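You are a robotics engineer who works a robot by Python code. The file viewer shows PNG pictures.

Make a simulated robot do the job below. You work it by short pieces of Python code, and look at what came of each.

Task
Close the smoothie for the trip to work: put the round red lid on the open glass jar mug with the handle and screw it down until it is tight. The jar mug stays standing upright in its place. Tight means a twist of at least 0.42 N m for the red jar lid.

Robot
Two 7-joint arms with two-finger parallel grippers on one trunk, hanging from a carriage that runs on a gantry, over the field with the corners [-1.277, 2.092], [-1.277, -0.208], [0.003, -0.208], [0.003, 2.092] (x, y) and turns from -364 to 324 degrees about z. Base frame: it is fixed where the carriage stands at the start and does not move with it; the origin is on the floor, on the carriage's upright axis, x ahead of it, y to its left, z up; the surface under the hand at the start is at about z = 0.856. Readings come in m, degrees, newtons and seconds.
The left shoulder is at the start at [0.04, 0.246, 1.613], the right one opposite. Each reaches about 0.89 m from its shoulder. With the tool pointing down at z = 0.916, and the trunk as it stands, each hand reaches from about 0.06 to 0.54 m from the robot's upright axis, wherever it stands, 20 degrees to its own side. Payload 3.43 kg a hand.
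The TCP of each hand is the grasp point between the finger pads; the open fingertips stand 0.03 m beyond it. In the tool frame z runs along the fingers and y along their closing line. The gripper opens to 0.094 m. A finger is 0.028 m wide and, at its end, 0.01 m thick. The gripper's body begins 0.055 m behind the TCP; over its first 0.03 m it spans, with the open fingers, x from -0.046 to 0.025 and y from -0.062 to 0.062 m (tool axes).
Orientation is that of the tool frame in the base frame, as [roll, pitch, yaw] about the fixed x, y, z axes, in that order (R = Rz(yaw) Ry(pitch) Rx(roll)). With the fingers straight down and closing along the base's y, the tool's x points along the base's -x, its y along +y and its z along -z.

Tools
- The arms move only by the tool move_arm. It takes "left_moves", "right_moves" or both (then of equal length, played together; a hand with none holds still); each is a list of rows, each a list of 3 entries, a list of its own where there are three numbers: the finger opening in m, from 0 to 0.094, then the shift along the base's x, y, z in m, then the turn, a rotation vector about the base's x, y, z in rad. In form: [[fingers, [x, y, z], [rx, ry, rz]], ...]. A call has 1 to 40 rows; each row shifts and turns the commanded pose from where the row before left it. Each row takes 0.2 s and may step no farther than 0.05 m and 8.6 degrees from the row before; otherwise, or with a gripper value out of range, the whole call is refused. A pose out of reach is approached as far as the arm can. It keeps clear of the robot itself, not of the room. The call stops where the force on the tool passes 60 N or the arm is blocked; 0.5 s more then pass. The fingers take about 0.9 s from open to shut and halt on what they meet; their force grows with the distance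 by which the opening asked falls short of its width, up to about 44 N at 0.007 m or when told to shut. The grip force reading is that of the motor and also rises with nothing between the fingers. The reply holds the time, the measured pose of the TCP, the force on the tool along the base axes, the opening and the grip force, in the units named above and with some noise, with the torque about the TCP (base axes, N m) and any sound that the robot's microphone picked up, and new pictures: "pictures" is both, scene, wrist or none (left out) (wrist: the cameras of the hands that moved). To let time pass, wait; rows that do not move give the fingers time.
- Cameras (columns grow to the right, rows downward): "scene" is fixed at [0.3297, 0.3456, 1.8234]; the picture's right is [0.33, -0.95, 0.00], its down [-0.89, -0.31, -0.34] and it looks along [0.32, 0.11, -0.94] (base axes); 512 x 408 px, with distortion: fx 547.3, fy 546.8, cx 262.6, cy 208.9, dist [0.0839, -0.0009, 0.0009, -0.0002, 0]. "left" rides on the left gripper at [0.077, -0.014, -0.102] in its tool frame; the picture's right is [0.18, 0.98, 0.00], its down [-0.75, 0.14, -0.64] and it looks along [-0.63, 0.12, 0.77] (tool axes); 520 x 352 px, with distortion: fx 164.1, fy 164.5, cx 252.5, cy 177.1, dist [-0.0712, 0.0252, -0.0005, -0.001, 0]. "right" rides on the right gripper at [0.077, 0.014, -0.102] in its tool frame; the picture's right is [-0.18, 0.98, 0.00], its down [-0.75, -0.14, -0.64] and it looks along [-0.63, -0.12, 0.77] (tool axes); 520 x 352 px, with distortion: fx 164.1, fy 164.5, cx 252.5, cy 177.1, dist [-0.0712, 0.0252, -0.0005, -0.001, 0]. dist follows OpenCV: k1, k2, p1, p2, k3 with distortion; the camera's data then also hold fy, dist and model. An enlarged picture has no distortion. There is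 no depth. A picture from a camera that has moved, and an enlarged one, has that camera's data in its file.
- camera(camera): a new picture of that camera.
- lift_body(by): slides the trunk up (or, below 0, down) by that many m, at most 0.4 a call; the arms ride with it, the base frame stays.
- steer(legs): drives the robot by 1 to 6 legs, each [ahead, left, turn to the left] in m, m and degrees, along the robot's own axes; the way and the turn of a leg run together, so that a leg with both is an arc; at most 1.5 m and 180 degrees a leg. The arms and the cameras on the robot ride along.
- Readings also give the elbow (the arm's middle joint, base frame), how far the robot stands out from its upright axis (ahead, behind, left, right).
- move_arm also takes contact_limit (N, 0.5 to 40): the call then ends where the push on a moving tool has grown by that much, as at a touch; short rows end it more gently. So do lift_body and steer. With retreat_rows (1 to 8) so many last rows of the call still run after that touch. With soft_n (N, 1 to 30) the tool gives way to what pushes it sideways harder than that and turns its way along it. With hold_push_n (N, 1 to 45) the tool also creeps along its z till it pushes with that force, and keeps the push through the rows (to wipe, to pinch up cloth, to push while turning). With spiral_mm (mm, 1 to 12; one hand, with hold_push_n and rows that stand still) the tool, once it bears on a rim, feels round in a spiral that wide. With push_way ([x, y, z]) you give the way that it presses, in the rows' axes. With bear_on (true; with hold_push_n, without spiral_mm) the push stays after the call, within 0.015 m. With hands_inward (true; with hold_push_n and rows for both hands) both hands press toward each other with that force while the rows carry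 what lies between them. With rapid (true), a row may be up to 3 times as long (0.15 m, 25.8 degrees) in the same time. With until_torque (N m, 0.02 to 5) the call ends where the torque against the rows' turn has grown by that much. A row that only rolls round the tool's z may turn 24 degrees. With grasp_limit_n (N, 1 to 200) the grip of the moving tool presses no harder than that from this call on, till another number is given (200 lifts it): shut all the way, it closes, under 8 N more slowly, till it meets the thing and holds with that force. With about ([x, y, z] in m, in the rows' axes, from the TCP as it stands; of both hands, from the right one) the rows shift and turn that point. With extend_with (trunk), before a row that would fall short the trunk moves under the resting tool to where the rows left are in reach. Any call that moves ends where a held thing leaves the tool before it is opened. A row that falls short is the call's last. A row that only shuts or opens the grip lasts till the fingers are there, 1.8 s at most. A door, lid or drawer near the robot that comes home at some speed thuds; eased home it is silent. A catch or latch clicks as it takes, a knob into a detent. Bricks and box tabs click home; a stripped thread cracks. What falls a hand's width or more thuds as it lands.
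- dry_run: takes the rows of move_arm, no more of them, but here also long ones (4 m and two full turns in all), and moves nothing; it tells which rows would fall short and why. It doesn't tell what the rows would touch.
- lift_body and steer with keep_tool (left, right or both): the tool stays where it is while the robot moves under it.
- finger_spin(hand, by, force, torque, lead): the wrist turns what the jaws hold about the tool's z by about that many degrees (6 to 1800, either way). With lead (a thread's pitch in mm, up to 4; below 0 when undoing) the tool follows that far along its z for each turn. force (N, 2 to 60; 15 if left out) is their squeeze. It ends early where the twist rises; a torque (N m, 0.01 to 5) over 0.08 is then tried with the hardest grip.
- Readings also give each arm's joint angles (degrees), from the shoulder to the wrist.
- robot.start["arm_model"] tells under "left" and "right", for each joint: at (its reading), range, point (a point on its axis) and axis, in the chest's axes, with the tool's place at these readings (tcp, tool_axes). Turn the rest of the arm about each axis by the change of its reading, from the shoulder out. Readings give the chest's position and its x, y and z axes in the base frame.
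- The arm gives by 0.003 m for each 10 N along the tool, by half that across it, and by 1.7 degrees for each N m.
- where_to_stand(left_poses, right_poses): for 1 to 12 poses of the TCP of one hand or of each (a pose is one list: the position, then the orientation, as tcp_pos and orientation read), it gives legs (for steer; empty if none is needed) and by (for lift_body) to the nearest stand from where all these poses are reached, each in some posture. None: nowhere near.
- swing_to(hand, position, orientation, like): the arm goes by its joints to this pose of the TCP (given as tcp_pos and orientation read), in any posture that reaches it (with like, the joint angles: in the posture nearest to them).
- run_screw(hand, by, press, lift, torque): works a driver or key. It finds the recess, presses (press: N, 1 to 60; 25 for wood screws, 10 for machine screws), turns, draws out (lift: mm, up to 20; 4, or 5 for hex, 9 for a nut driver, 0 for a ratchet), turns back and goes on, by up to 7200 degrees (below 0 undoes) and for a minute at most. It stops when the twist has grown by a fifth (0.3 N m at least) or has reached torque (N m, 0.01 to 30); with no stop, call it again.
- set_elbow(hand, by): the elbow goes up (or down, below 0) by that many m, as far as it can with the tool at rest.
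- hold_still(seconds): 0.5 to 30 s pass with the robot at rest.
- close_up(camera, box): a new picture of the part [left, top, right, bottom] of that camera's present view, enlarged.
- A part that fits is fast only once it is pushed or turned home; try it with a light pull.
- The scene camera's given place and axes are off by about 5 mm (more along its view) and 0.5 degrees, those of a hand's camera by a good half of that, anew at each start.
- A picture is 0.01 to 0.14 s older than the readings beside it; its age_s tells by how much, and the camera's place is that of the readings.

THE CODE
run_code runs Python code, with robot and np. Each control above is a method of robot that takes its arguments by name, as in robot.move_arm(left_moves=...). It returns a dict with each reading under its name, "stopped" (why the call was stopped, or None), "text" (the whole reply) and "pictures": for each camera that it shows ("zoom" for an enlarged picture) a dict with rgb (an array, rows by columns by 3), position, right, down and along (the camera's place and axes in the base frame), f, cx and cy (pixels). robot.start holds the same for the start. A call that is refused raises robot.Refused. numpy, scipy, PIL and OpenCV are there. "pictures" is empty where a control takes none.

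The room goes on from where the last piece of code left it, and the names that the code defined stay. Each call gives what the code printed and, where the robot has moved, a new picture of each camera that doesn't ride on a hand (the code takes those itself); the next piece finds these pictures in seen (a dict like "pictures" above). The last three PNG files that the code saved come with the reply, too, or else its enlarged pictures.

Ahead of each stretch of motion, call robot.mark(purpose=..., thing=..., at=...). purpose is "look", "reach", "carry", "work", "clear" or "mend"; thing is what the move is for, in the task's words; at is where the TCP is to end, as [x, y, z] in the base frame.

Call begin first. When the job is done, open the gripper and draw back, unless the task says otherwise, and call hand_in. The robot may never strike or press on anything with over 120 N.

Request:
begin()

```text
The code runs in /workdir/runs/start0.
t: 0.0
left_tcp_pos: [0.2331, 0.3143, 1.1527]
left_orientation: [179.9, 0.0, -180.0]
left_force: [-0.1, -0.8, 0.3]
left_moment: [0.03, 0.0, 0.01]
left_grip_width: 0.094
left_gripper_force: 0.1
left_joint angles: [-32.7, -2.0, 9.0, 132.5, 17.9, -100.4, -26.3]
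left_elbow: [-0.1146, 0.2393, 1.3124]
right_tcp_pos: [0.3896, 0.0356, 1.1271]
right_orientation: [-180.0, 0.0, -180.0]
right_force: [0.4, 0.4, 0.1]
right_moment: [-0.01, 0.01, -0.02]
right_grip_width: 0.0941
right_gripper_force: 0.1
right_joint angles: [7.8, -6.1, -38.7, 90.3, 1.0, -100.1, 38.1]
right_elbow: [0.1083, -0.1912, 1.286]
trunk travel left (down, up): [-0.766, 0.015]
robot x, y, heading: [-0.0001, 0.0028, 0.0]
stands out: [0.444, 0.186, 0.377, 0.309]
chest position: [0.0005, 0.0002, 1.6149]
chest axes: [[1.0, 0.0, 0.0], [0.0, 1.0, 0.0], [0.0, 0.0, 1.0]]
at 0 s; pictures: scene
```

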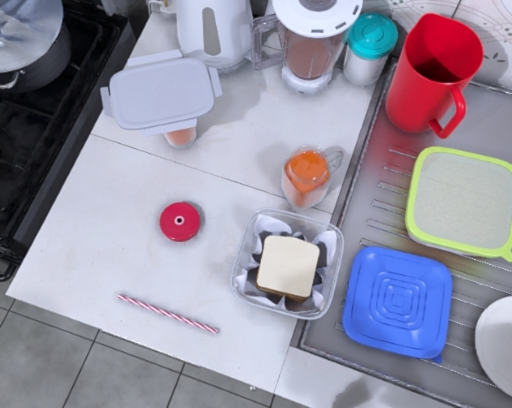

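```python
from PIL import Image
import cv2, json
print(robot.start.keys())
print(robot.start['text'])
print(robot.start['arm_model'])
def show(p):
    print({k:v for k,v in p.items() if k!='rgb'})
sc=robot.camera(camera='scene')['pictures']['scene']; show(sc)
z1=robot.close_up(camera='scene',box=[265,130,365,220])['pictures']['zoom']; show(z1)
z2=robot.close_up(camera='scene',box=[140,185,220,255])['pictures']['zoom']; show(z2)
Image.fromarray(z1['rgb']).save('z1.png');Image.fromarray(z2['rgb']).save('z2.png')
Image.fromarray(sc['rgb']).resize((1280,1020),Image.LANCZOS).save('sc.png')
```

```text
dict_keys(['stopped', 'text', 't', 'left_tcp_pos', 'left_orientation', 'left_force', 'left_moment', 'left_grip_width', 'left_gripper_force', 'left_joint angles', 'left_elbow', 'right_tcp_pos', 'right_orientation', 'right_force', 'right_moment', 'right_grip_width', 'right_gripper_force', 'right_joint angles', 'right_elbow', 'trunk travel left (down, up)', 'robot x, y, heading', 'stands out', 'chest position', 'chest axes', 'pictures', 'arm_model'])
t: 0.0
left_tcp_pos: [0.2331, 0.3143, 1.1527]
left_orientation: [179.9, 0.0, -180.0]
left_force: [-0.1, -0.8, 0.3]
left_moment: [0.03, 0.0, 0.01]
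left_grip_width: 0.094
left_gripper_force: 0.1
left_joint angles: [-32.7, -2.0, 9.0, 132.5, 17.9, -100.4, -26.3]
left_elbow: [-0.1146, 0.2393, 1.3124]
right_tcp_pos: [0.3896, 0.0356, 1.1271]
right_orientation: [-180.0, 0.0, -180.0]
right_force: [0.4, 0.4, 0.1]
right_moment: [-0.01, 0.01, -0.02]
right_grip_width: 0.0941
right_gripper_force: 0.1
right_joint angles: [7.8, -6.1, -38.7, 90.3, 1.0, -100.1, 38.1]
right_elbow: [0.1083, -0.1912, 1.286]
trunk travel left (down, up): [-0.766, 0.015]
robot x, y, heading: [-0.0001, 0.0028, 0.0]
stands out: [0.444, 0.186, 0.377, 0.309]
chest position: [0.0005, 0.0002, 1.6149]
chest axes: [[1.0, 0.0, 0.0], [0.0, 1.0, 0.0], [0.0, 0.0, 1.0]]
{'left': {'at': [-32.65, -2.0, 9.01, 132.49, 17.86, -100.41, -26.25], 'range': [[-66.0, 170.0], [-23.0, 147.0], [-147.0, 147.0], [2.0, 144.0], [-84.0, 84.0], [-115.0, 115.0], [-172.0, 172.0]], 'point': [[0.04, 0.1732, 0.0], [0.04, 0.2462, 0.0], [-0.0148, 0.2426, -0.0855], [-0.1168, 0.2393, -0.3019], [0.1643, 0.2811, -0.2839], [0.2333, 0.3151, -0.2698], [0.2333, 0.3151, -0.3248]], 'axis': [[0.0, -1.0, 0.0], [0.8419, 0.0, -0.5396], [0.5392, 0.0349, 0.8414], [0.1505, -0.9871, -0.0555], [-0.162, -0.08, 0.9835], [0.4423, -0.8969, -0.0001], [0.0, -0.0001, 1.0]], 'slides': [False, False, False, False, False, False, False], 'tcp': [0.2333, 0.3151, -0.4598], 'tool_axes': [[-1.0, 0.0, 0.0], [0.0, 1.0, 0.0001], [0.0, 0.0001, -1.0]]}, 'right': {'at': [7.77, -6.06, -38.73, 90.28, 1.02, -100.11, 38.13], 'range': [[-66.0, 170.0], [-23.0, 147.0], [-147.0, 147.0], [2.0, 144.0], [-84.0, 84.0], [-115.0, 115.0], [-172.0, 172.0]], 'point': [[0.04, -0.1732, 0.0], [0.04, -0.2462, 0.0], [0.0537, -0.2355, -0.1001], [0.1094, -0.191, -0.3285], [0.3298, -0.0116, -0.3095], [0.3904, 0.0359, -0.2958], [0.3904, 0.0359, -0.3508]], 'axis':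 [[0.0, -1.0, 0.0], [-0.9908, 0.0, -0.1352], [0.1345, 0.1055, -0.9853], [0.6311, -0.7757, 0.0031], [0.1382, 0.1085, -0.9844], [0.6174, -0.7867, -0.0001], [0.0001, 0.0001, -1.0]], 'slides': [False, False, False, False, False, False, False], 'tcp': [0.3904, 0.0359, -0.4858], 'tool_axes': [[-1.0, 0.0001, -0.0001], [0.0001, 1.0, 0.0001], [0.0001, 0.0001, -1.0]]}}
{'position': array([0.3297, 0.3456, 1.8234]), 'right': array([ 0.3257, -0.9455,  0.    ]), 'down': array([-0.8888, -0.3061, -0.3411]), 'along': array([ 0.3225,  0.1111, -0.94  ]), 'f': 547.3, 'cx': 262.6, 'cy': 208.9, 'fy': 546.8, 'dist': array([ 0.0839, -0.0009,  0.0009, -0.0002,  0.    ]), 'model': 'radial', 'age_s': 0.046}
{'position': array([0.3297, 0.3456, 1.8234]), 'right': array([ 0.3257, -0.9455,  0.    ]), 'down': array([-0.8888, -0.3061, -0.3411]), 'along': array([ 0.3225,  0.1111, -0.94  ]), 'f': 2491.1, 'cx': 18.0, 'cy': 359.0, 'age_s': 0.046}
{'position': array([0.3297, 0.3456, 1.8234]), 'right': array([ 0.3257, -0.9455,  0.    ]), 'down': array([-0.8888, -0.3061, -0.3411]), 'along': array([ 0.3225,  0.1111, -0.94  ]), 'f': 3206.2, 'cx': 738.1, 'cy': 139.7, 'age_s': 0.046}
at 0 s; pictures: z1.png, z2.png, sc.png
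```

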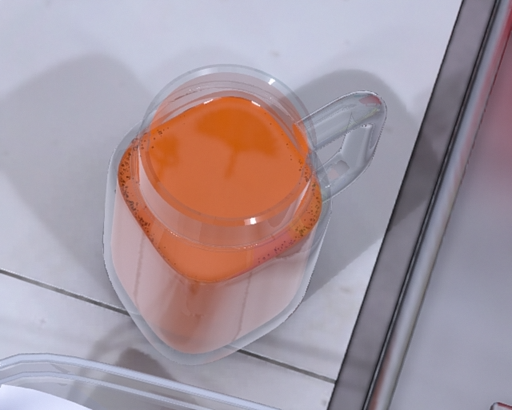

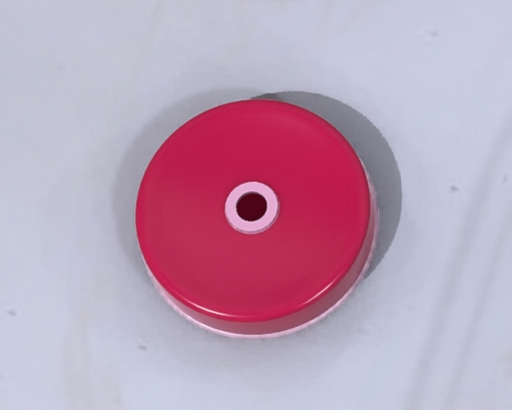

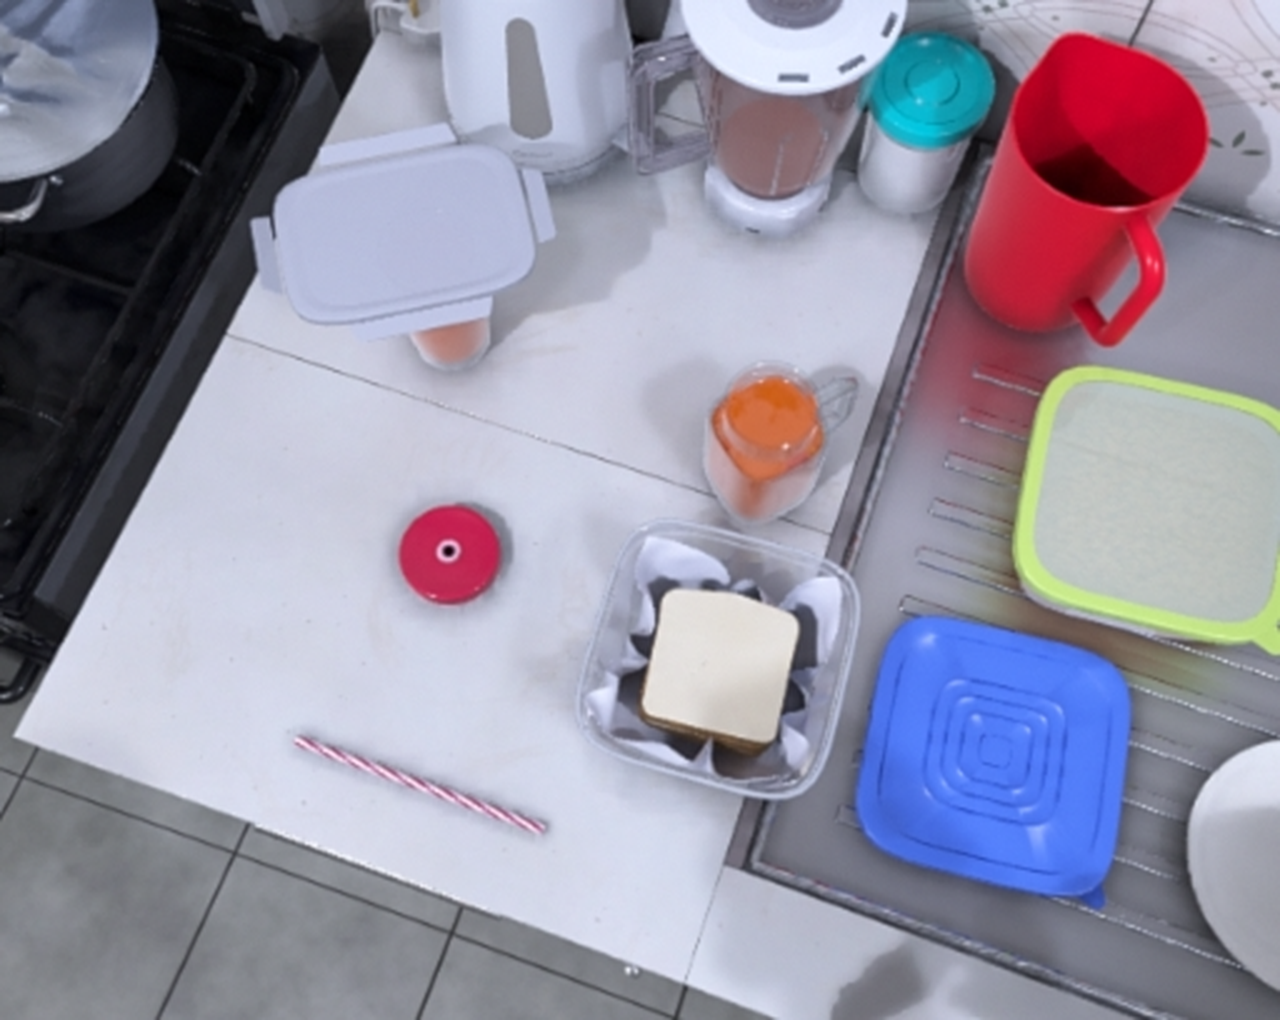

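```python
def ray(p,u,v):
    if 'dist' in p and p['dist'] is not None:
        K=np.array([[p['f'],0,p['cx']],[0,p.get('fy',p['f']),p['cy']],[0,0,1.]])
        xy=cv2.undistortPointsIter(np.array([[[u,v]]],float),K,np.array(p['dist'],float),None,None,(3,100,1e-10))[0,0]
    else:
        xy=[(u-p['cx'])/p['f'],(v-p['cy'])/p['f']]
    d=np.array(p['right'])*xy[0]+np.array(p['down'])*xy[1]+np.array(p['along'])
    return np.array(p['position']),d/np.linalg.norm(d)
def onz(p,u,v,z):
    o,d=ray(p,u,v); return o+d*(z-o[2])/d[2]
def proj(p,P):
    P=np.atleast_2d(P)-np.array(p['position'])
    M=np.array([p['right'],p['down'],p['along']]).T
    c=np.linalg.solve(M,P.T).T
    x=c[:,0]/c[:,2];y=c[:,1]/c[:,2]
    if 'dist' in p and p['dist'] is not None:
        k1,k2,p1,p2,k3=p['dist'];r2=x*x+y*y;g=1+k1*r2+k2*r2**2+k3*r2**3
        x,y=x*g+2*p1*x*y+p2*(r2+2*x*x),y*g+p1*(r2+2*y*y)+2*p2*x*y
    return np.c_[p['f']*x+p['cx'],p.get('fy',p['f'])*y+p['cy']]
np.set_printoptions(precision=4,suppress=True)
print('lid',onz(z2,252,208,0.875),np.linalg.norm(onz(z2,136,210,0.875)-onz(z2,370,210,0.875)))
for z in (.95,.97,.99): print('jar',z,onz(z1,227,143,z),np.linalg.norm(onz(z1,139,143,z)-onz(z1,315,143,z)))
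print('jar base',onz(z1,205,290,.856))
for n,(u,v) in dict(a=(16,737),b=(690,980),c=(225,335),d=(830,530),box1=(650,520),box2=(855,585),box3=(800,800),box4=(580,725),glass=(450,335),blender=(765,195),pitch=(1035,270)).items():
    print(n,onz(sc,u/2.5,v/2.5,.856),onz(sc,u/2.5,v/2.5,.92))
L0=robot.camera(camera='left')['pictures']['left'];R0=robot.camera(camera='right')['pictures']['right']
show(L0);show(R0)
Image.fromarray(L0['rgb']).resize((1300,880),Image.LANCZOS).save('l.png')
Image.fromarray(R0['rgb']).resize((1300,880),Image.LANCZOS).save('r.png')
```

```text
lid [0.5842 0.5938 0.875 ] 0.07305638774038173
jar 0.95 [0.7392 0.4015 0.95  ] 0.06778009479650483
jar 0.97 [0.7299 0.4003 0.97  ] 0.06622799736585436
jar 0.99 [0.7205 0.399  0.99  ] 0.06467589993520394
jar base [0.716  0.3961 0.856 ]
a [0.3651 0.8309 0.856 ] [0.3628 0.7988 0.92  ]
b [0.3626 0.3334 0.856 ] [0.3604 0.3342 0.92  ]
c [0.6993 0.8305 0.856 ] [0.6749 0.7985 0.92  ]
d [0.6981 0.335  0.856 ] [0.6738 0.3357 0.92  ]
box1 [0.6617 0.4652 0.856 ] [0.6397 0.4572 0.92  ]
box2 [0.6627 0.3053 0.856 ] [0.6407 0.308  0.92  ]
box3 [0.4992 0.2981 0.856 ] [0.488  0.3013 0.92  ]
box4 [0.4985 0.4614 0.856 ] [0.4874 0.4537 0.92  ]
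glass [0.7573 0.6652 0.856 ] [0.729 0.644 0.92 ]
blender [0.9606 0.4689 0.856 ] [0.9188 0.4607 0.92  ]
pitch [0.963 0.244 0.856] [0.9211 0.2507 0.92  ]
{'position': array([0.1558, 0.3002, 1.2563]), 'right': array([-0.1847,  0.9828,  0.0005]), 'down': array([0.7535, 0.1413, 0.642 ]), 'along': array([ 0.6309,  0.1189, -0.7667]), 'f': 164.1, 'cx': 252.5, 'cy': 177.1, 'fy': 164.5, 'dist': array([-0.0712,  0.0252, -0.0005, -0.001 ,  0.    ]), 'model': 'radial', 'age_s': 0.016}
{'position': array([0.3134, 0.0495, 1.2296]), 'right': array([0.1826, 0.9832, 0.0013]), 'down': array([ 0.7539, -0.1409,  0.6417]), 'along': array([ 0.6312, -0.1162, -0.7669]), 'f': 164.1, 'cx': 252.5, 'cy': 177.1, 'fy': 164.5, 'dist': array([-0.0712,  0.0252, -0.0005, -0.001 ,  0.    ]), 'model': 'radial', 'age_s': 0.03}
at 0 s; pictures: l.png, r.png
```

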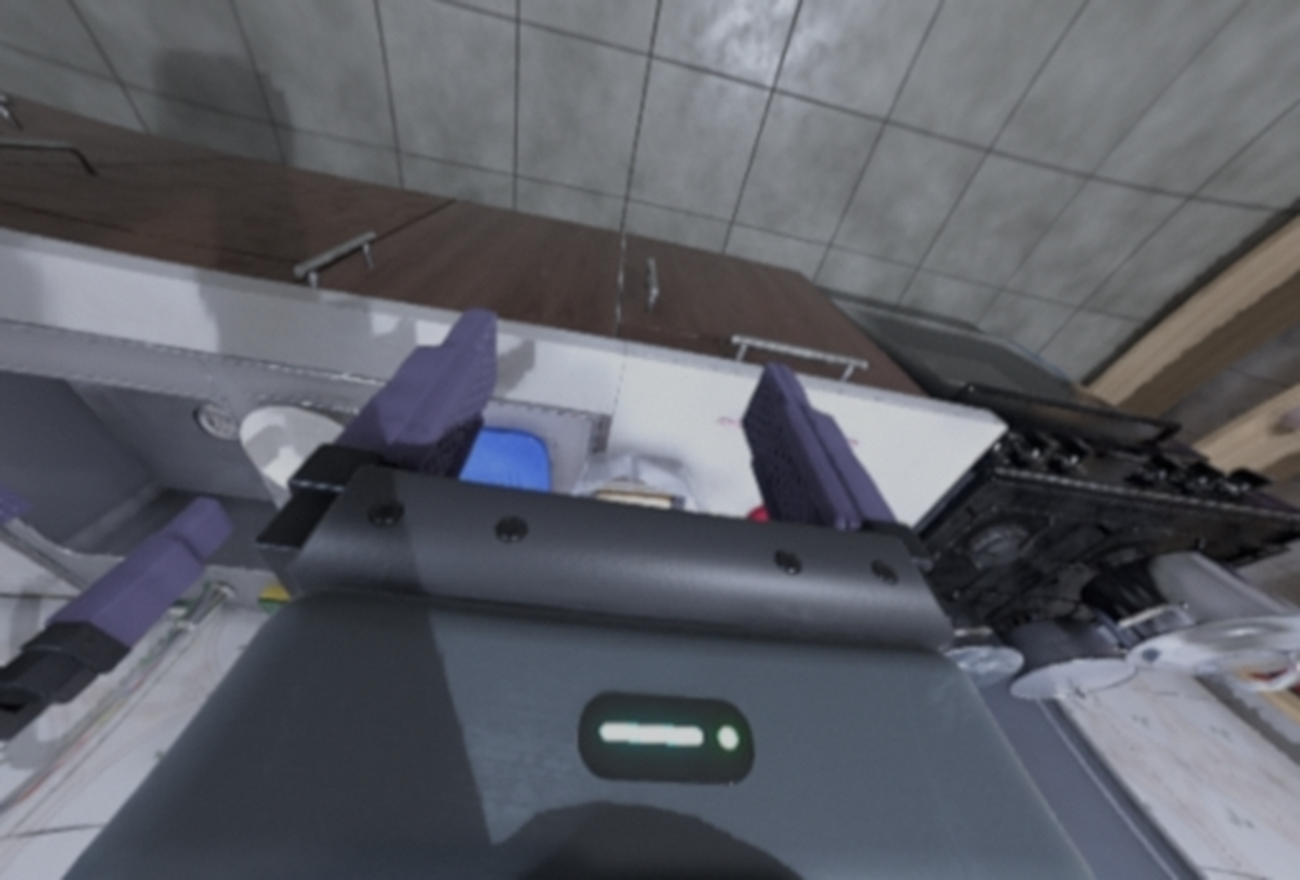

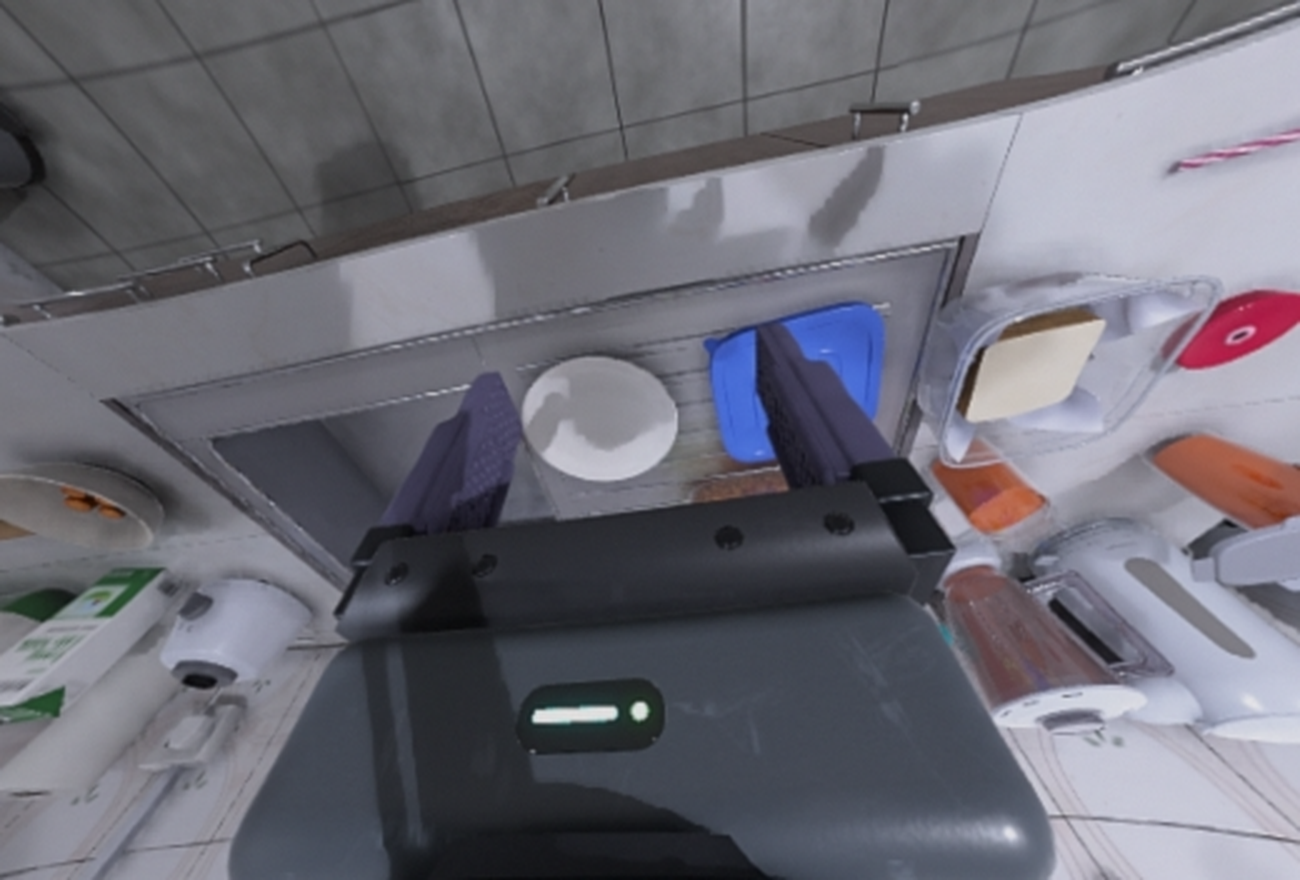

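```python
rz1=robot.close_up(camera='right',box=[360,165,440,230])['pictures']['zoom']; show(rz1)
rz2=robot.close_up(camera='right',box=[360,90,520,230])['pictures']['zoom']; show(rz2)
z3=robot.close_up(camera='scene',box=[90,30,240,160])['pictures']['zoom']
def sv(p,name,s=2):
    im=Image.fromarray(p['rgb']); im.resize((int(im.width*s),int(im.height*s)),Image.LANCZOS).save(name)
sv(rz1,'a.png');sv(rz2,'b.png');sv(z1,'c.png')
```

```text
{'position': array([0.3134, 0.0495, 1.2296]), 'right': array([0.1826, 0.9832, 0.0013]), 'down': array([ 0.7539, -0.1409,  0.6417]), 'along': array([ 0.6312, -0.1162, -0.7669]), 'f': 846.3, 'cx': -536.8, 'cy': 65.1, 'age_s': 0.03}
{'position': array([0.3134, 0.0495, 1.2296]), 'right': array([0.1826, 0.9832, 0.0013]), 'down': array([ 0.7539, -0.1409,  0.6417]), 'along': array([ 0.6312, -0.1162, -0.7669]), 'f': 394.2, 'cx': -198.1, 'cy': 219.0, 'age_s': 0.03}
at 0 s; pictures: a.png, b.png, c.png
```

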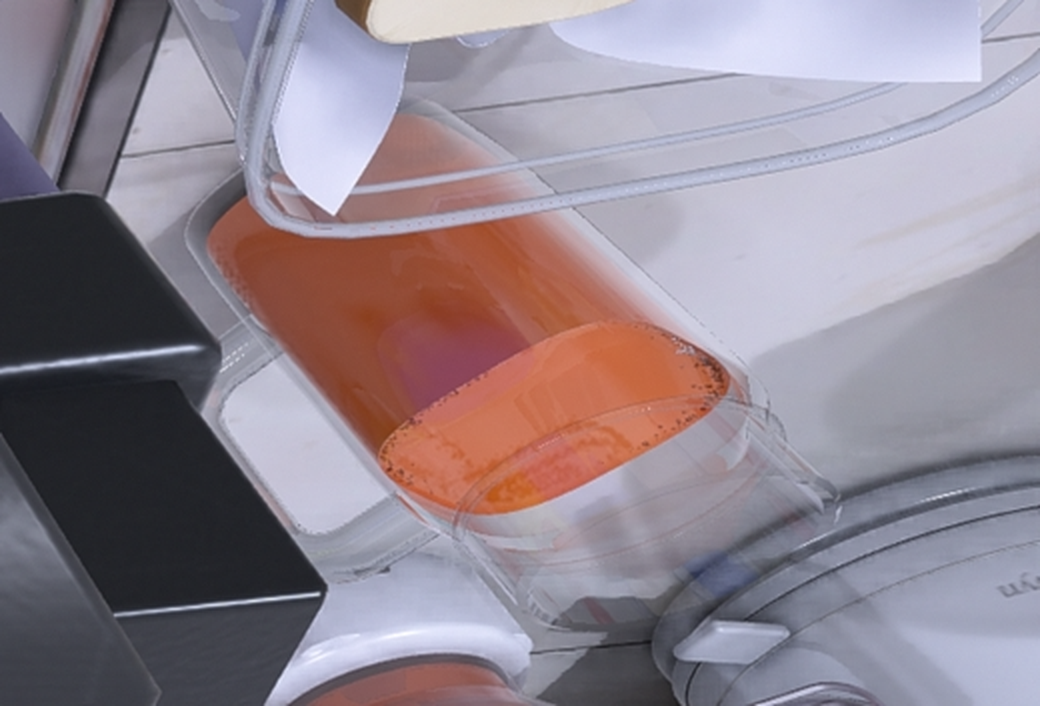

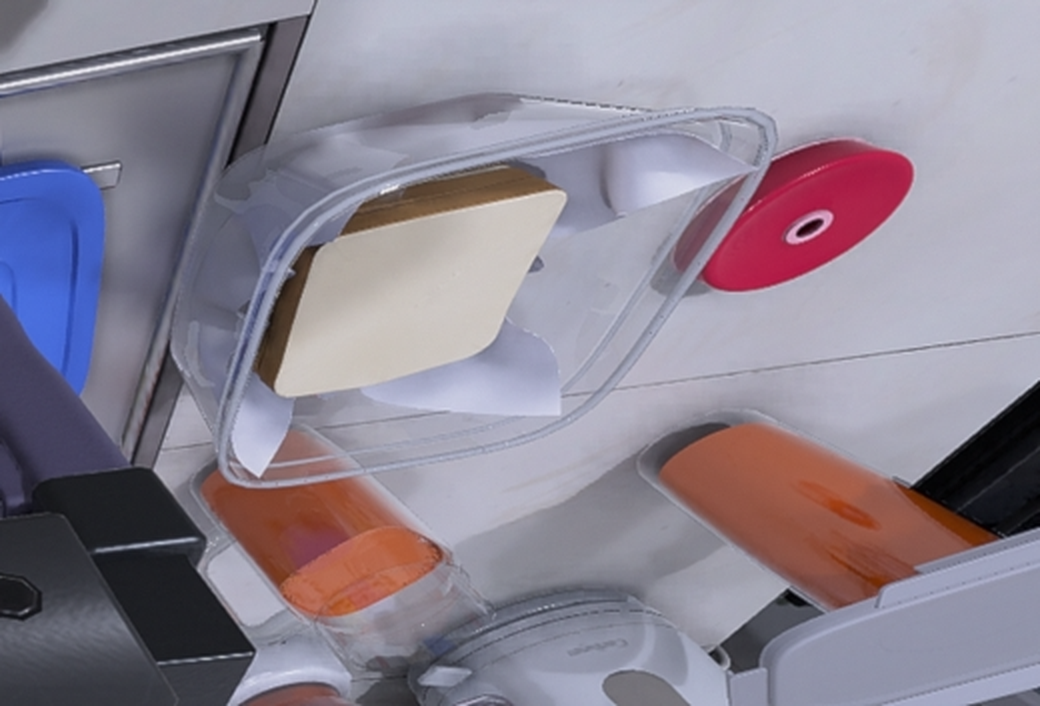

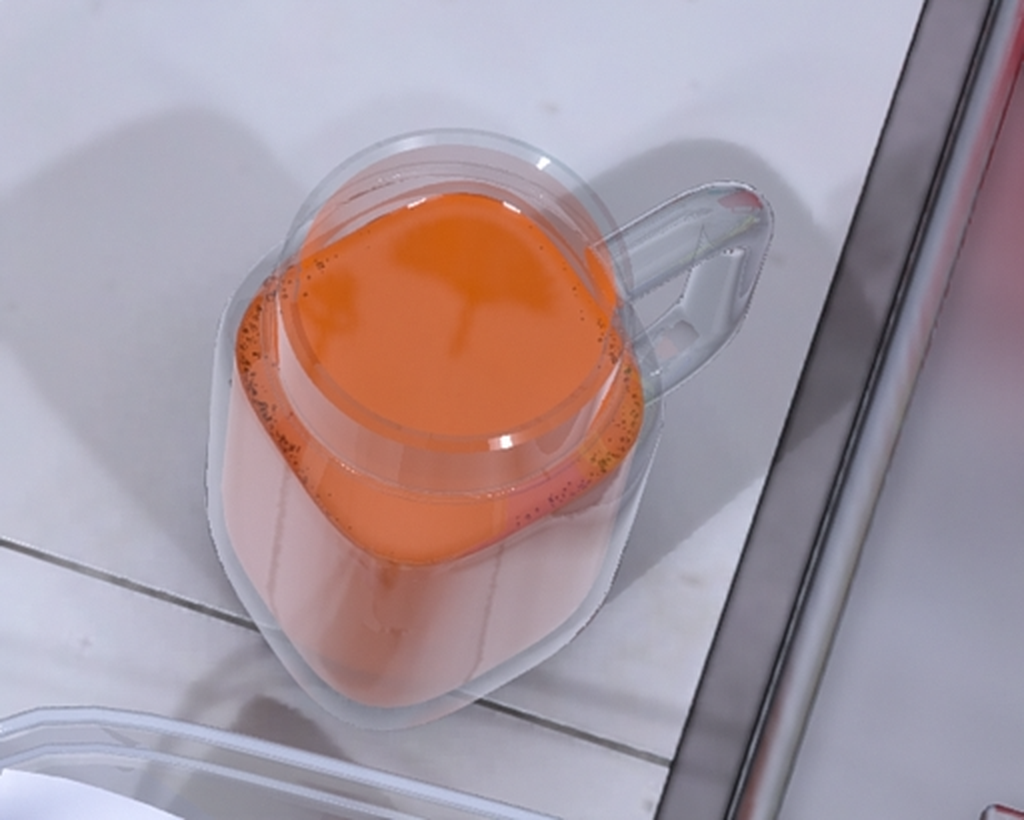

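```python
def tri(*obs):
    A=np.zeros((3,3));b=np.zeros(3);rs=[]
    for p,u,v in obs:
        o,d=ray(p,u,v);M=np.eye(3)-np.outer(d,d);A+=M;b+=M@o;rs.append((o,M))
    X=np.linalg.solve(A,b);return X,[round(float(np.linalg.norm(M@(X-o))),4) for o,M in rs]
print('grommet',tri((z2,252,206),(rz2,809/2,228/2)))
print('liquid',tri((z1,438/2,380/2),(rz1,553/2,418/2)))
print('rim',tri((z1,456/2,289/2),(rz1,680/2,550/2)))
print('seam',tri((z1,668/2,765/2),(rz1,121/2,156/2)))
print('box corner',tri((sc,852/2.5,578/2.5),(rz2,232/2,481/2)))
print('box corner2',tri((sc,583/2.5,737/2.5),(rz2,770/2,118/2)))
print('counter edge seam',tri((sc,690/2.5,982/2.5),(R0,1021/2.5,114/2.5)))
for z in (.94,.95,.96,.97):
    print('handle',z,onz(z1,610/2,265/2,z),onz(z1,745/2,200/2,z))
# liquid outline
for uv in [(300,255),(420,200),(520,210),(620,330),(620,470),(470,553),(350,545),(245,400)]:
    print(onz(z1,uv[0]/2,uv[1]/2,.943))
sv(z3,'a.png')
```

```text
grommet (array([0.5856, 0.5952, 0.871 ]), [0.0003, 0.0003])
liquid (array([0.7213, 0.3995, 0.9439]), [0.0009, 0.0009])
rim (array([0.7215, 0.3995, 0.9848]), [0.0011, 0.0011])
seam (array([0.6941, 0.3336, 0.8564]), [0.0, 0.0])
box corner (array([0.6385, 0.3119, 0.9389]), [0.0002, 0.0002])
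box corner2 (array([0.4799, 0.4462, 0.9383]), [0.0026, 0.0026])
counter edge seam (array([0.3633, 0.3327, 0.8553]), [0.0019, 0.0019])
handle 0.94 [0.7581 0.3748 0.94  ] [0.7802 0.3538 0.94  ]
handle 0.95 [0.7533 0.3744 0.95  ] [0.7751 0.3537 0.95  ]
handle 0.96 [0.7484 0.3741 0.96  ] [0.77   0.3536 0.96  ]
handle 0.97 [0.7436 0.3738 0.97  ] [0.7649 0.3535 0.97  ]
[0.7391 0.4323 0.943 ]
[0.758  0.4138 0.943 ]
[0.7623 0.3947 0.943 ]
[0.744  0.3688 0.943 ]
[0.7159 0.3604 0.943 ]
[0.6902 0.3825 0.943 ]
[0.6844 0.4045 0.943 ]
[0.7064 0.4328 0.943 ]
at 0 s; pictures: a.png
```

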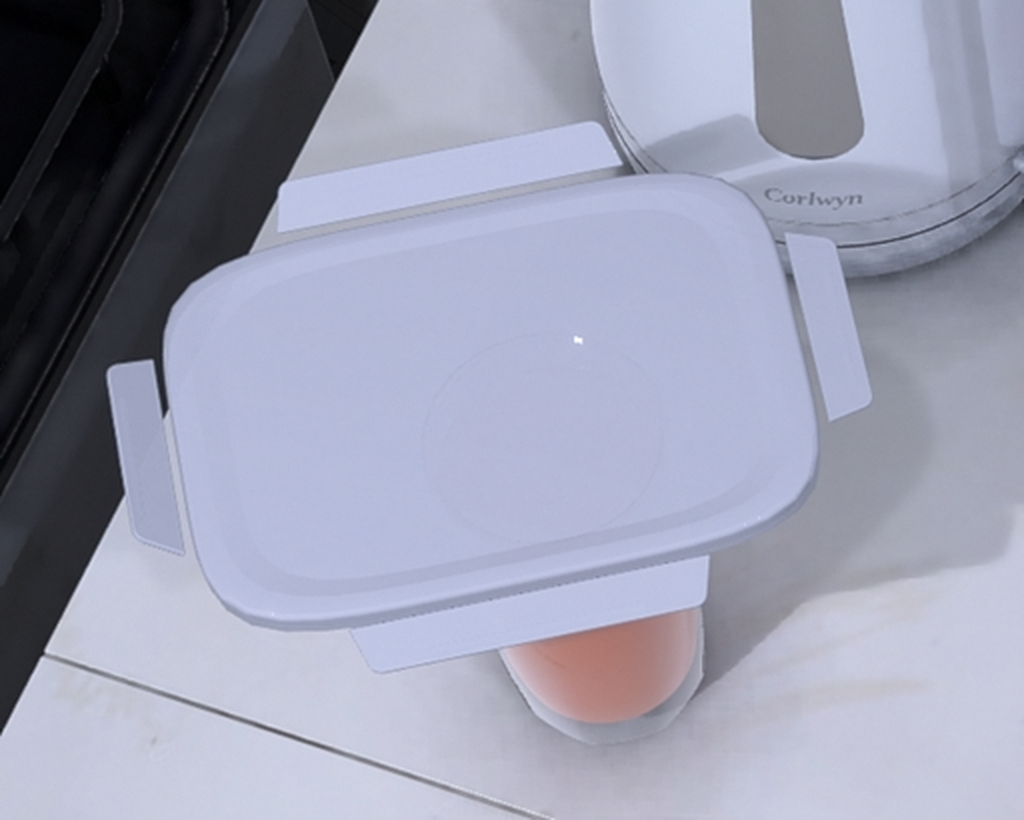

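```python
z4=robot.close_up(camera='scene',box=[310,135,370,183])['pictures']['zoom']
z5=robot.close_up(camera='scene',box=[290,110,512,290])['pictures']['zoom']
rz3=robot.close_up(camera='right',box=[260,160,340,215])['pictures']['zoom']
sv(z4,'a.png');sv(z5,'b.png');sv(rz3,'c.png')
for z in (.86,.89,.92):
    print(z,[onz(sc,u/2.5,v/2.5,z)[:2] for u,v in [(1070,372),(1030,450),(1016,550),(1050,597),(1230,642)]])
print('pitcher handle',[onz(sc,1108/2.5,342/2.5,z) for z in (.9,.93)],[onz(sc,1155/2.5,265/2.5,z) for z in (1.0,1.05)])
print('blue',[onz(sc,u/2.5,v/2.5,.865)[:2] for u,v in [(905,620),(1125,675),(1100,895),(862,815)]])
```

```text
0.86 [array([0.8815, 0.1973]), array([0.8078, 0.2105]), array([0.7262, 0.201 ]), array([0.6989, 0.1692]), array([0.7078, 0.0417])]
0.89 [array([0.8643, 0.202 ]), array([0.7929, 0.2147]), array([0.7139, 0.2055]), array([0.6874, 0.1747]), array([0.696 , 0.0512])]
0.92 [array([0.8472, 0.2066]), array([0.7781, 0.2189]), array([0.7015, 0.21  ]), array([0.6759, 0.1802]), array([0.6843, 0.0606])]
pitcher handle [array([0.8918, 0.1828, 0.9   ]), array([0.8735, 0.1881, 0.93  ])] [array([0.8978, 0.184 , 1.    ]), array([0.8633, 0.1938, 1.05  ])]
blue [array([0.6459, 0.2642]), array([0.6578, 0.1073]), array([0.5042, 0.0919]), array([0.5019, 0.2555])]
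at 0 s; pictures: a.png, b.png, c.png
```

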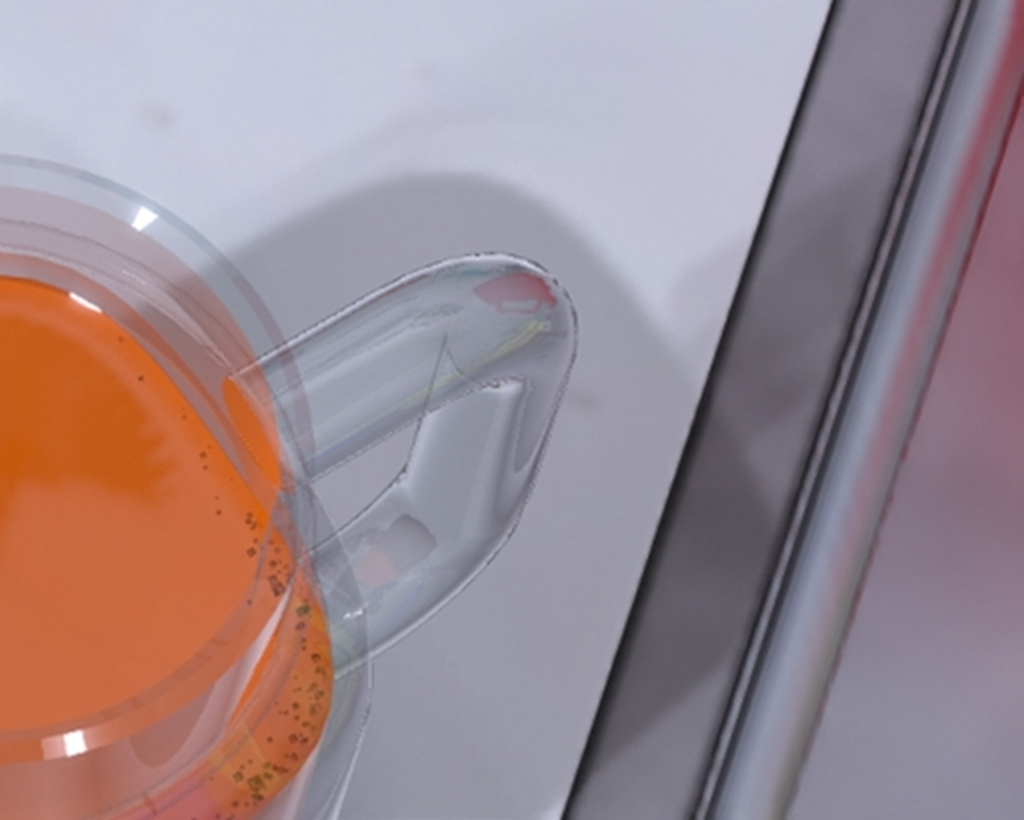

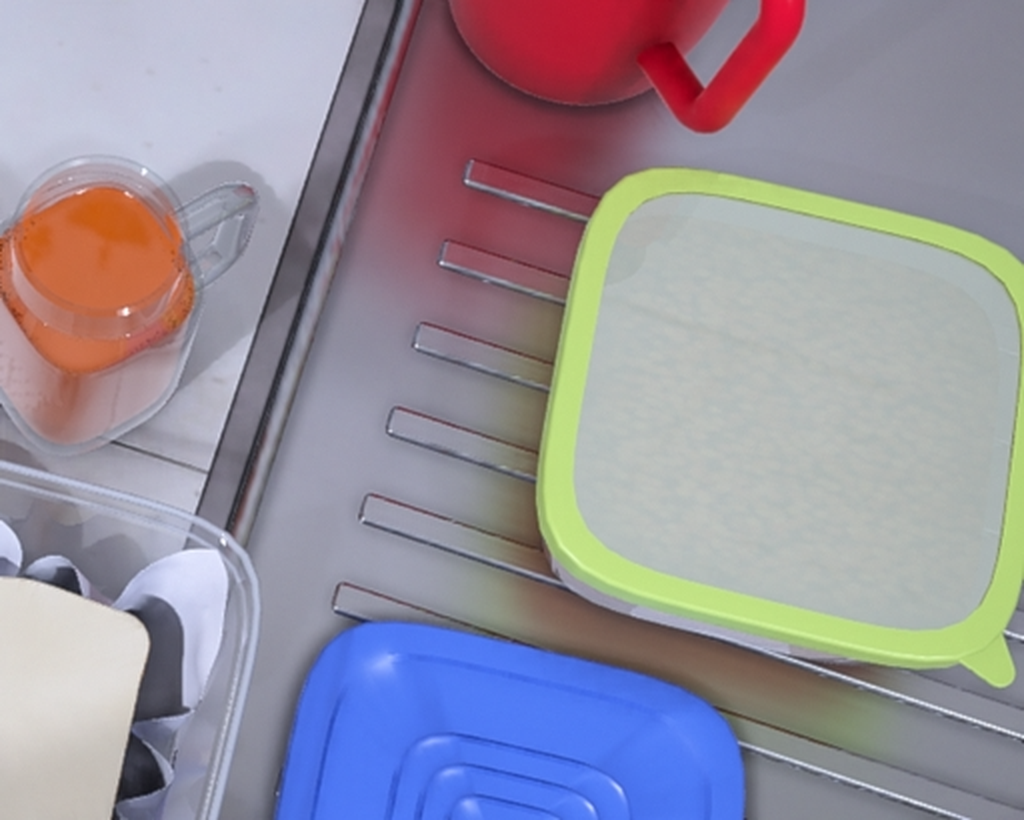

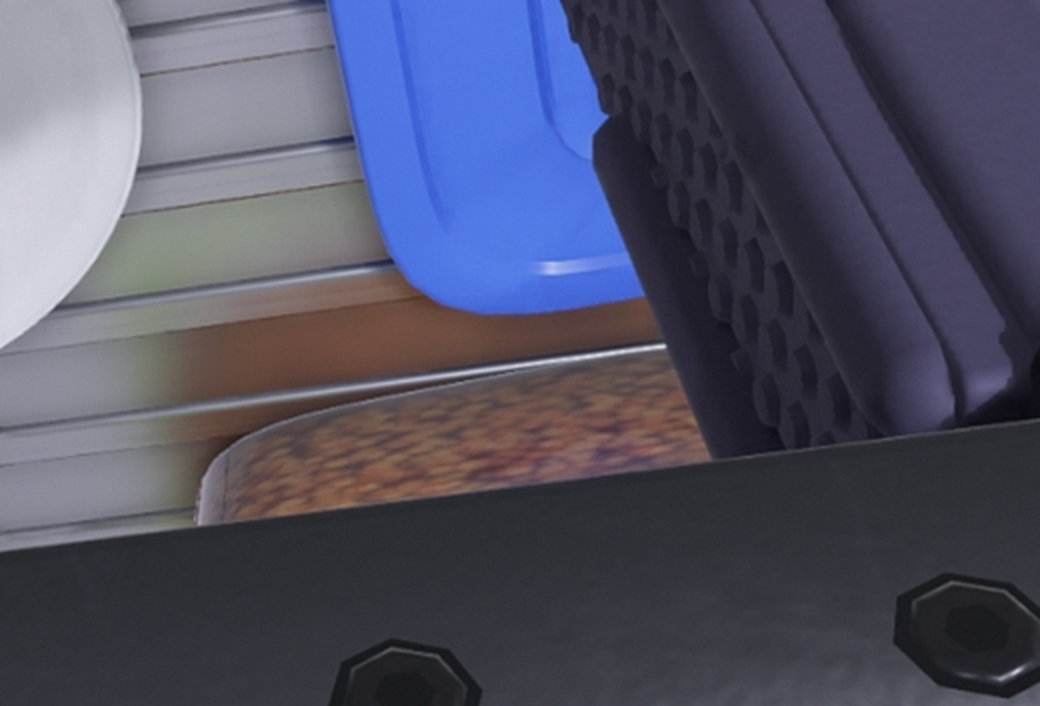

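```python
from scipy.spatial.transform import Rotation as Rot
from scipy.optimize import least_squares
J=np.array([0.7215,0.3995,0]); 
def jar_axes(a):
    a=np.radians(a);return np.array([np.cos(a),np.sin(a),0]),np.array([-np.sin(a),np.cos(a),0])
er,et=jar_axes(-41)
def onplane(p,u,v,P,n):
    o,d=ray(p,u,v);return o+d*((P-o)@n)/(d@n)
for nm,(u,v) in dict(in_bot=(250,378),in_corner_bot=(221,412),in_out=(255,470),in_corner_top=(310,534),in_top=(360,513),out_top=(380,570),out_top2=(435,535),out_bot=(235,328)).items():
    X=onplane(rz1,u/2,v/2,J,et);print(nm,round((X-J)@er,4),round(X[2],4))
for nm,(u,v),off in [('top far',(330,325),.006),('top near',(370,443),-.006),('inner near',(520,410),-.006),('outer near',(558,405),-.006),('inner far',(415,440),.006),('bot near',(400,640),-.006)]:
    X=onplane(z4,u/2,v/2,J+et*off,et);print(nm,round((X-J)@er,4),round(X[2],4))
AM=robot.start['arm_model']
def fk(h,q,chest,head):
    m=AM[h];R=np.eye(3);t=np.zeros(3);pts=[]
    for i in range(7):
        p=np.array(m['point'][i]);a=np.array(m['axis'][i]);a=a/np.linalg.norm(a)
        pts.append(R@p+t)
        Ri=Rot.from_rotvec(a*np.radians(q[i]-m['at'][i])).as_matrix()
        t=R@(p-Ri@p)+t;R=R@Ri
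    Rc=Rot.from_euler('z',head,degrees=True).as_matrix()
    return Rc@(R@np.array(m['tcp'])+t)+chest,Rc@R@np.array(m['tool_axes']).T,np.array(pts)@Rc.T+chest
def ik(h,P,R,chest,head,q0=None,w=1e-5):
    m=AM[h];rg=np.array(m['range']);q0=np.array(m['at'] if q0 is None else q0,float)
    def f(q):
        p,r,_=fk(h,q,chest,head);return np.r_[p-P,0.2*Rot.from_matrix(r@R.T).as_rotvec(),w*(q-q0)]
    s=least_squares(f,np.clip(q0,rg[:,0]+4,rg[:,1]-4),bounds=(rg[:,0]+3,rg[:,1]-3),max_nfev=60)
    return s.x,np.linalg.norm(s.fun[:6])
def Rdown(yaw): return Rot.from_euler('z',yaw,degrees=True).as_matrix()@np.diag([-1.,1,-1])
def Rside(az,tilt):
    a,t=np.radians([az,tilt]);z=np.array([np.cos(a)*np.cos(t),np.sin(a)*np.cos(t),-np.sin(t)])
    x=np.array([np.cos(a)*np.sin(t),np.sin(a)*np.sin(t),np.cos(t)]);return np.c_[x,np.cross(z,x),z]
PH=J+er*0.068+[0,0,0.918]-et*0.012
for head in (0,-8,-15):
  for by in (0.15,0.25,0.35):
    for cz in (1.3,):
        c=np.array([0,by,cz])
        a=ik('left',J+[0,0,1.002],Rdown(0),c,head);b=ik('left',np.array([.5856,.595,.888]),Rdown(0),c,head)
        r=min([ik('right',PH,Rside(49,27),c,head,q0=[45,10,-20,40,0,0,s]) for s in (150,-150)],key=lambda x:x[1])
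        print(head,by,cz,'\n  ',a[0].round(),round(a[1],4),b[0].round(),round(b[1],4),'\n  ',r[0].round(),round(r[1],4))
```

```text
in_bot 0.0488 0.8915
in_corner_bot 0.0608 0.8958
in_out 0.063 0.9161
in_corner_top 0.0616 0.9395
in_top 0.0483 0.9411
out_top 0.0532 0.9567
out_top2 0.0375 0.9553
out_bot 0.0434 0.8756
top far 0.0499 0.953
top near 0.0477 0.9492
inner near 0.0682 0.9353
outer near 0.0736 0.9307
inner far 0.067 0.9069
bot near 0.0607 0.8843
0 0.15 1.3 
   [ 65.  -0.  -1.  32.   9. -96.  -8.] 0.0 [  33.   12.   14.   66.   11. -101.  -28.] 0.0 
   [  66.  -20. -113.   12.   -1.   11.  -87.] 0.0456
0 0.25 1.3 
   [ 68.  -8.  -4.  25.   8. -93.   1.] 0.0 [  30.    6.    5.   73.   14. -104.  -20.] 0.0 
   [  66.  -13. -109.   10.   -0.   21.  -92.] 0.0105
0 0.35 1.3 
   [ 75. -16.  -4.  10.   0. -84.  16.] 0.0107 [  29.    2.   -5.   76.   16. -105.  -11.] 0.0 
   [  61.   -0.  -50.   18.  -32.   11. -152.] 0.0
-8 0.15 1.3 
   [  54.    8.    1.   51.   13. -106.  -11.] 0.0 [  26.   15.   23.   74.   13. -104.  -31.] 0.0 
   [  65.  -20.  -96.   22.   -6.    5. -107.] 0.079
-8 0.25 1.3 
   [  56.    0.   -4.   48.   14. -104.   -4.] 0.0 [  23.   10.   12.   82.   16. -107.  -23.] 0.0 
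   [  66.  -20. -114.   11.   -0.   18.  -90.] 0.0392
-8 0.35 1.3 
   [ 62.  -8.  -6.  36.  13. -99.   5.] 0.0 [  22.    6.    2.   85.   17. -108.  -12.] 0.0 
   [  66.  -12. -110.   10.   -0.   27.  -94.] 0.0173
-15 0.15 1.3 
   [  46.   14.    6.   63.   15. -111.  -13.] 0.0 [  19.   18.   31.   80.   15. -106.  -35.] 0.0 
   [  63.  -20.  -92.   31.   -7.    1. -114.] 0.1121
-15 0.25 1.3 
   [  48.    7.   -1.   61.   16. -110.   -5.] 0.0 [  17.   13.   20.   88.   18. -109.  -25.] 0.0 
   [  66.  -20. -102.   21.   -5.   12. -104.] 0.0673
-15 0.35 1.3 
   [  54.   -0.   -6.   52.   17. -106.    2.] 0.0 [  16.    9.    9.   91.   19. -110.  -14.] 0.0 
   [  67.  -19. -114.   10.   -0.   25.  -93.] 0.0416
at 0 s; pictures: none, as the robot has not moved
```

```python
PH=J+er*0.068+[0,0,0.922]-et*0.015
res=[]
for cz in (1.215,1.15):
 for head in (-2,-4,-6,-8,-10):
  for by in (0.30,0.34,0.38,0.42):
        c=np.array([0,by,cz])
        a=ik('left',J+[0,0,1.002],Rdown(0),c,head)
        r=ik('right',PH,Rside(49,22),c,head,q0=[55,0,-40,30,-20,10,-150])
        res.append((min(a[0][3],r[0][3]),cz,head,by,a[0].round(),r[0].round(),round(a[1]+r[1],4)))
for cz in (1.215,1.15):
  for x in sorted([x for x in res if x[1]==cz],key=lambda x:-x[0])[:5]: print(x)
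def rpy(R): return Rot.from_matrix(R).as_euler('xyz',degrees=True).tolist()
w=robot.where_to_stand(left_poses=[[.7215,.3995,1.0]+rpy(Rdown(y)) for y in (150,0,-150)]+[[.5856,.595,.888]+rpy(Rdown(0))],right_poses=[PH.tolist()+rpy(Rside(49,22))]*4)
print(w['text'])
# gripper shape in tool axes
T0=dict(R0);Rt=Rdown(0);pt=np.array(robot.start['right_tcp_pos'])
for uv in [(1050,850),(232,860),(915,598),(345,642),(868,485),(378,540)]:
    X=onplane(R0,uv[0]/2.5,uv[1]/2.5,pt+Rt[:,0]*0.022,Rt[:,0]);print(uv,Rt.T@(X-pt))
```

```text
(np.float64(32.23227467835169), 1.215, -2, 0.3, array([  71.,  -10.,   -6.,   32.,   11., -104.,    3.]), array([  59.,    0.,  -45.,   37.,  -32.,   -1., -148.]), np.float64(0.0))
(np.float64(31.434705967943856), 1.215, -4, 0.34, array([  71.,  -11.,   -6.,   31.,   11., -104.,    6.]), array([  60.,    2.,  -45.,   36.,  -34.,    2., -148.]), np.float64(0.0))
(np.float64(30.610328150972006), 1.215, -4, 0.3, array([  68.,   -8.,   -7.,   38.,   13., -107.,    2.]), array([  62.,   -4.,  -46.,   31.,  -32.,    2., -149.]), np.float64(0.0))
(np.float64(28.972751642024683), 1.215, -6, 0.34, array([  68.,   -9.,   -8.,   38.,   13., -107.,    4.]), array([  63.,   -3.,  -47.,   29.,  -34.,    5., -150.]), np.float64(0.0))
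(np.float64(28.685722054737386), 1.215, -6, 0.38, array([  73.,  -13.,   -6.,   29.,   11., -102.,   10.]), array([  62.,    2.,  -46.,   33.,  -37.,    6., -149.]), np.float64(0.0))
(np.float64(37.28320446501721), 1.15, -6, 0.34, array([  74.,   -9.,   -7.,   37.,   12., -112.,    5.]), array([  64.,    1.,  -44.,   41.,  -39.,   -3., -144.]), np.float64(0.0))
(np.float64(35.44846936070607), 1.15, -4, 0.3, array([  75.,   -8.,  -10.,   35.,   22., -112.,   -7.]), array([  63.,   -0.,  -44.,   42.,  -36.,   -6., -144.]), np.float64(0.0))
(np.float64(35.06592182926701), 1.15, -8, 0.38, array([  75.,  -10.,   -7.,   35.,   13., -111.,    8.]), array([  65.,    2.,  -45.,   38.,  -41.,    0., -145.]), np.float64(0.0))
(np.float64(31.553772755083745), 1.15, -2, 0.3, array([  77.,  -10.,   -6.,   32.,   10., -109.,    3.]), array([  61.,    3.,  -43.,   47.,  -36.,   -8., -142.]), np.float64(0.0))
(np.float64(30.971800965710344), 1.15, -10, 0.42, array([  77.,  -12.,   -7.,   31.,   12., -109.,   12.]), array([  68.,    2.,  -46.,   33.,  -44.,    5., -147.]), np.float64(0.0))
legs: None
by: None
(1050, 850) [ 0.022   0.0404 -0.099 ]
(232, 860) [ 0.022  -0.0409 -0.0985]
(915, 598) [ 0.022   0.0413 -0.0762]
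(345, 642) [ 0.022  -0.0416 -0.0751]
(868, 485) [ 0.022   0.0437 -0.0563]
(378, 540) [ 0.022  -0.0461 -0.0551]
at 0 s; pictures: scene
```

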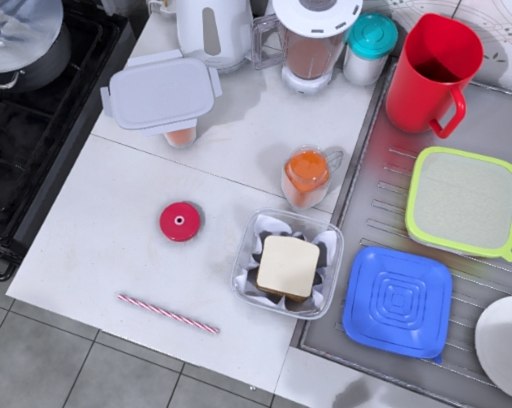

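```python
def pose(r,h): return np.array(r[h+'_tcp_pos'],float),Rot.from_euler('xyz',r[h+'_orientation'],degrees=True).as_matrix()
S=robot.start
def rel(P,R,by,head,cz):
    Rc=Rot.from_euler('z',head,degrees=True).as_matrix()
    return Rc.T@(np.array(P)-[0,by,cz])+np.array(S['chest position']),Rc.T@R
def longrows(p,R,tg,g=0.094):
    rows=[]
    for P2,R2 in tg:
        rows.append([g,(np.array(P2)-p).tolist(),Rot.from_matrix(R2@R.T).as_rotvec().tolist()]);p,R=np.array(P2),R2
    return rows
for st in [(0.30,-3,1.215),(0.33,-5,1.17)]:
    lt=[rel(P,Rdown(y),*st) for P,y in [([.5856,.595,1.05],0),([.5856,.595,.888],0),([.5856,.595,.98],0),([.7215,.3995,1.04],150),([.7215,.3995,1.0],150),([.7215,.3995,1.0],0),([.7215,.3995,.995],-150),([.74,.3995,.995],-150)]]
    rt=[rel(P,R,*st) for P,R in [(PH-Rside(49,22)[:,2]*.08+[0,0,.06],Rside(49,30)),(PH,Rside(49,22)),(PH+et*.02,Rside(49,22))]]
    print(robot.dry_run(left_moves=longrows(*pose(S,'left'),lt))['text'])
    print(robot.dry_run(right_moves=longrows(*pose(S,'right'),rt))['text'])
print(robot.where_to_stand(left_poses=[[.7215,.3995,1.0]+rpy(Rdown(0))])['text'])
print(robot.where_to_stand(right_poses=[PH.tolist()+rpy(Rside(49,22))])['text'])
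```

```text
left hand would fall short: row 1, 2, 3, 4, 5, 6, 7, 8 (row 1: the arm would meet the robot's body; short by 0.448 m and 3.0 degrees; another posture of the arm reaches the last pose; with extend_with the robot looks for a place from which the rows are in reach)
right hand would fall short: row 1, 2, 3 (row 1: the arm would meet the robot's body; short by 0.387 m and 121.0 degrees; another posture of the arm reaches the last pose; with extend_with the robot looks for a place from which the rows are in reach)
left hand would fall short: row 1, 2, 3, 4, 5, 6, 7, 8 (row 1: the arm would meet the robot's body; short by 0.473 m and 5.0 degrees; another posture of the arm reaches the last pose; with extend_with the robot looks for a place from which the rows are in reach)
right hand would fall short: row 1, 2, 3 (row 1: the arm would meet the robot's body; short by 0.406 m and 117.0 degrees; another posture of the arm reaches the last pose; with extend_with the robot looks for a place from which the rows are in reach)
legs: [[0.0, 0.15, 0.0], [0.0, 0.0, -30.0]]
by: -0.4
legs: [[0.0, 0.0, 60.0]]
by: -0.4
at 0 s; pictures: scene
```

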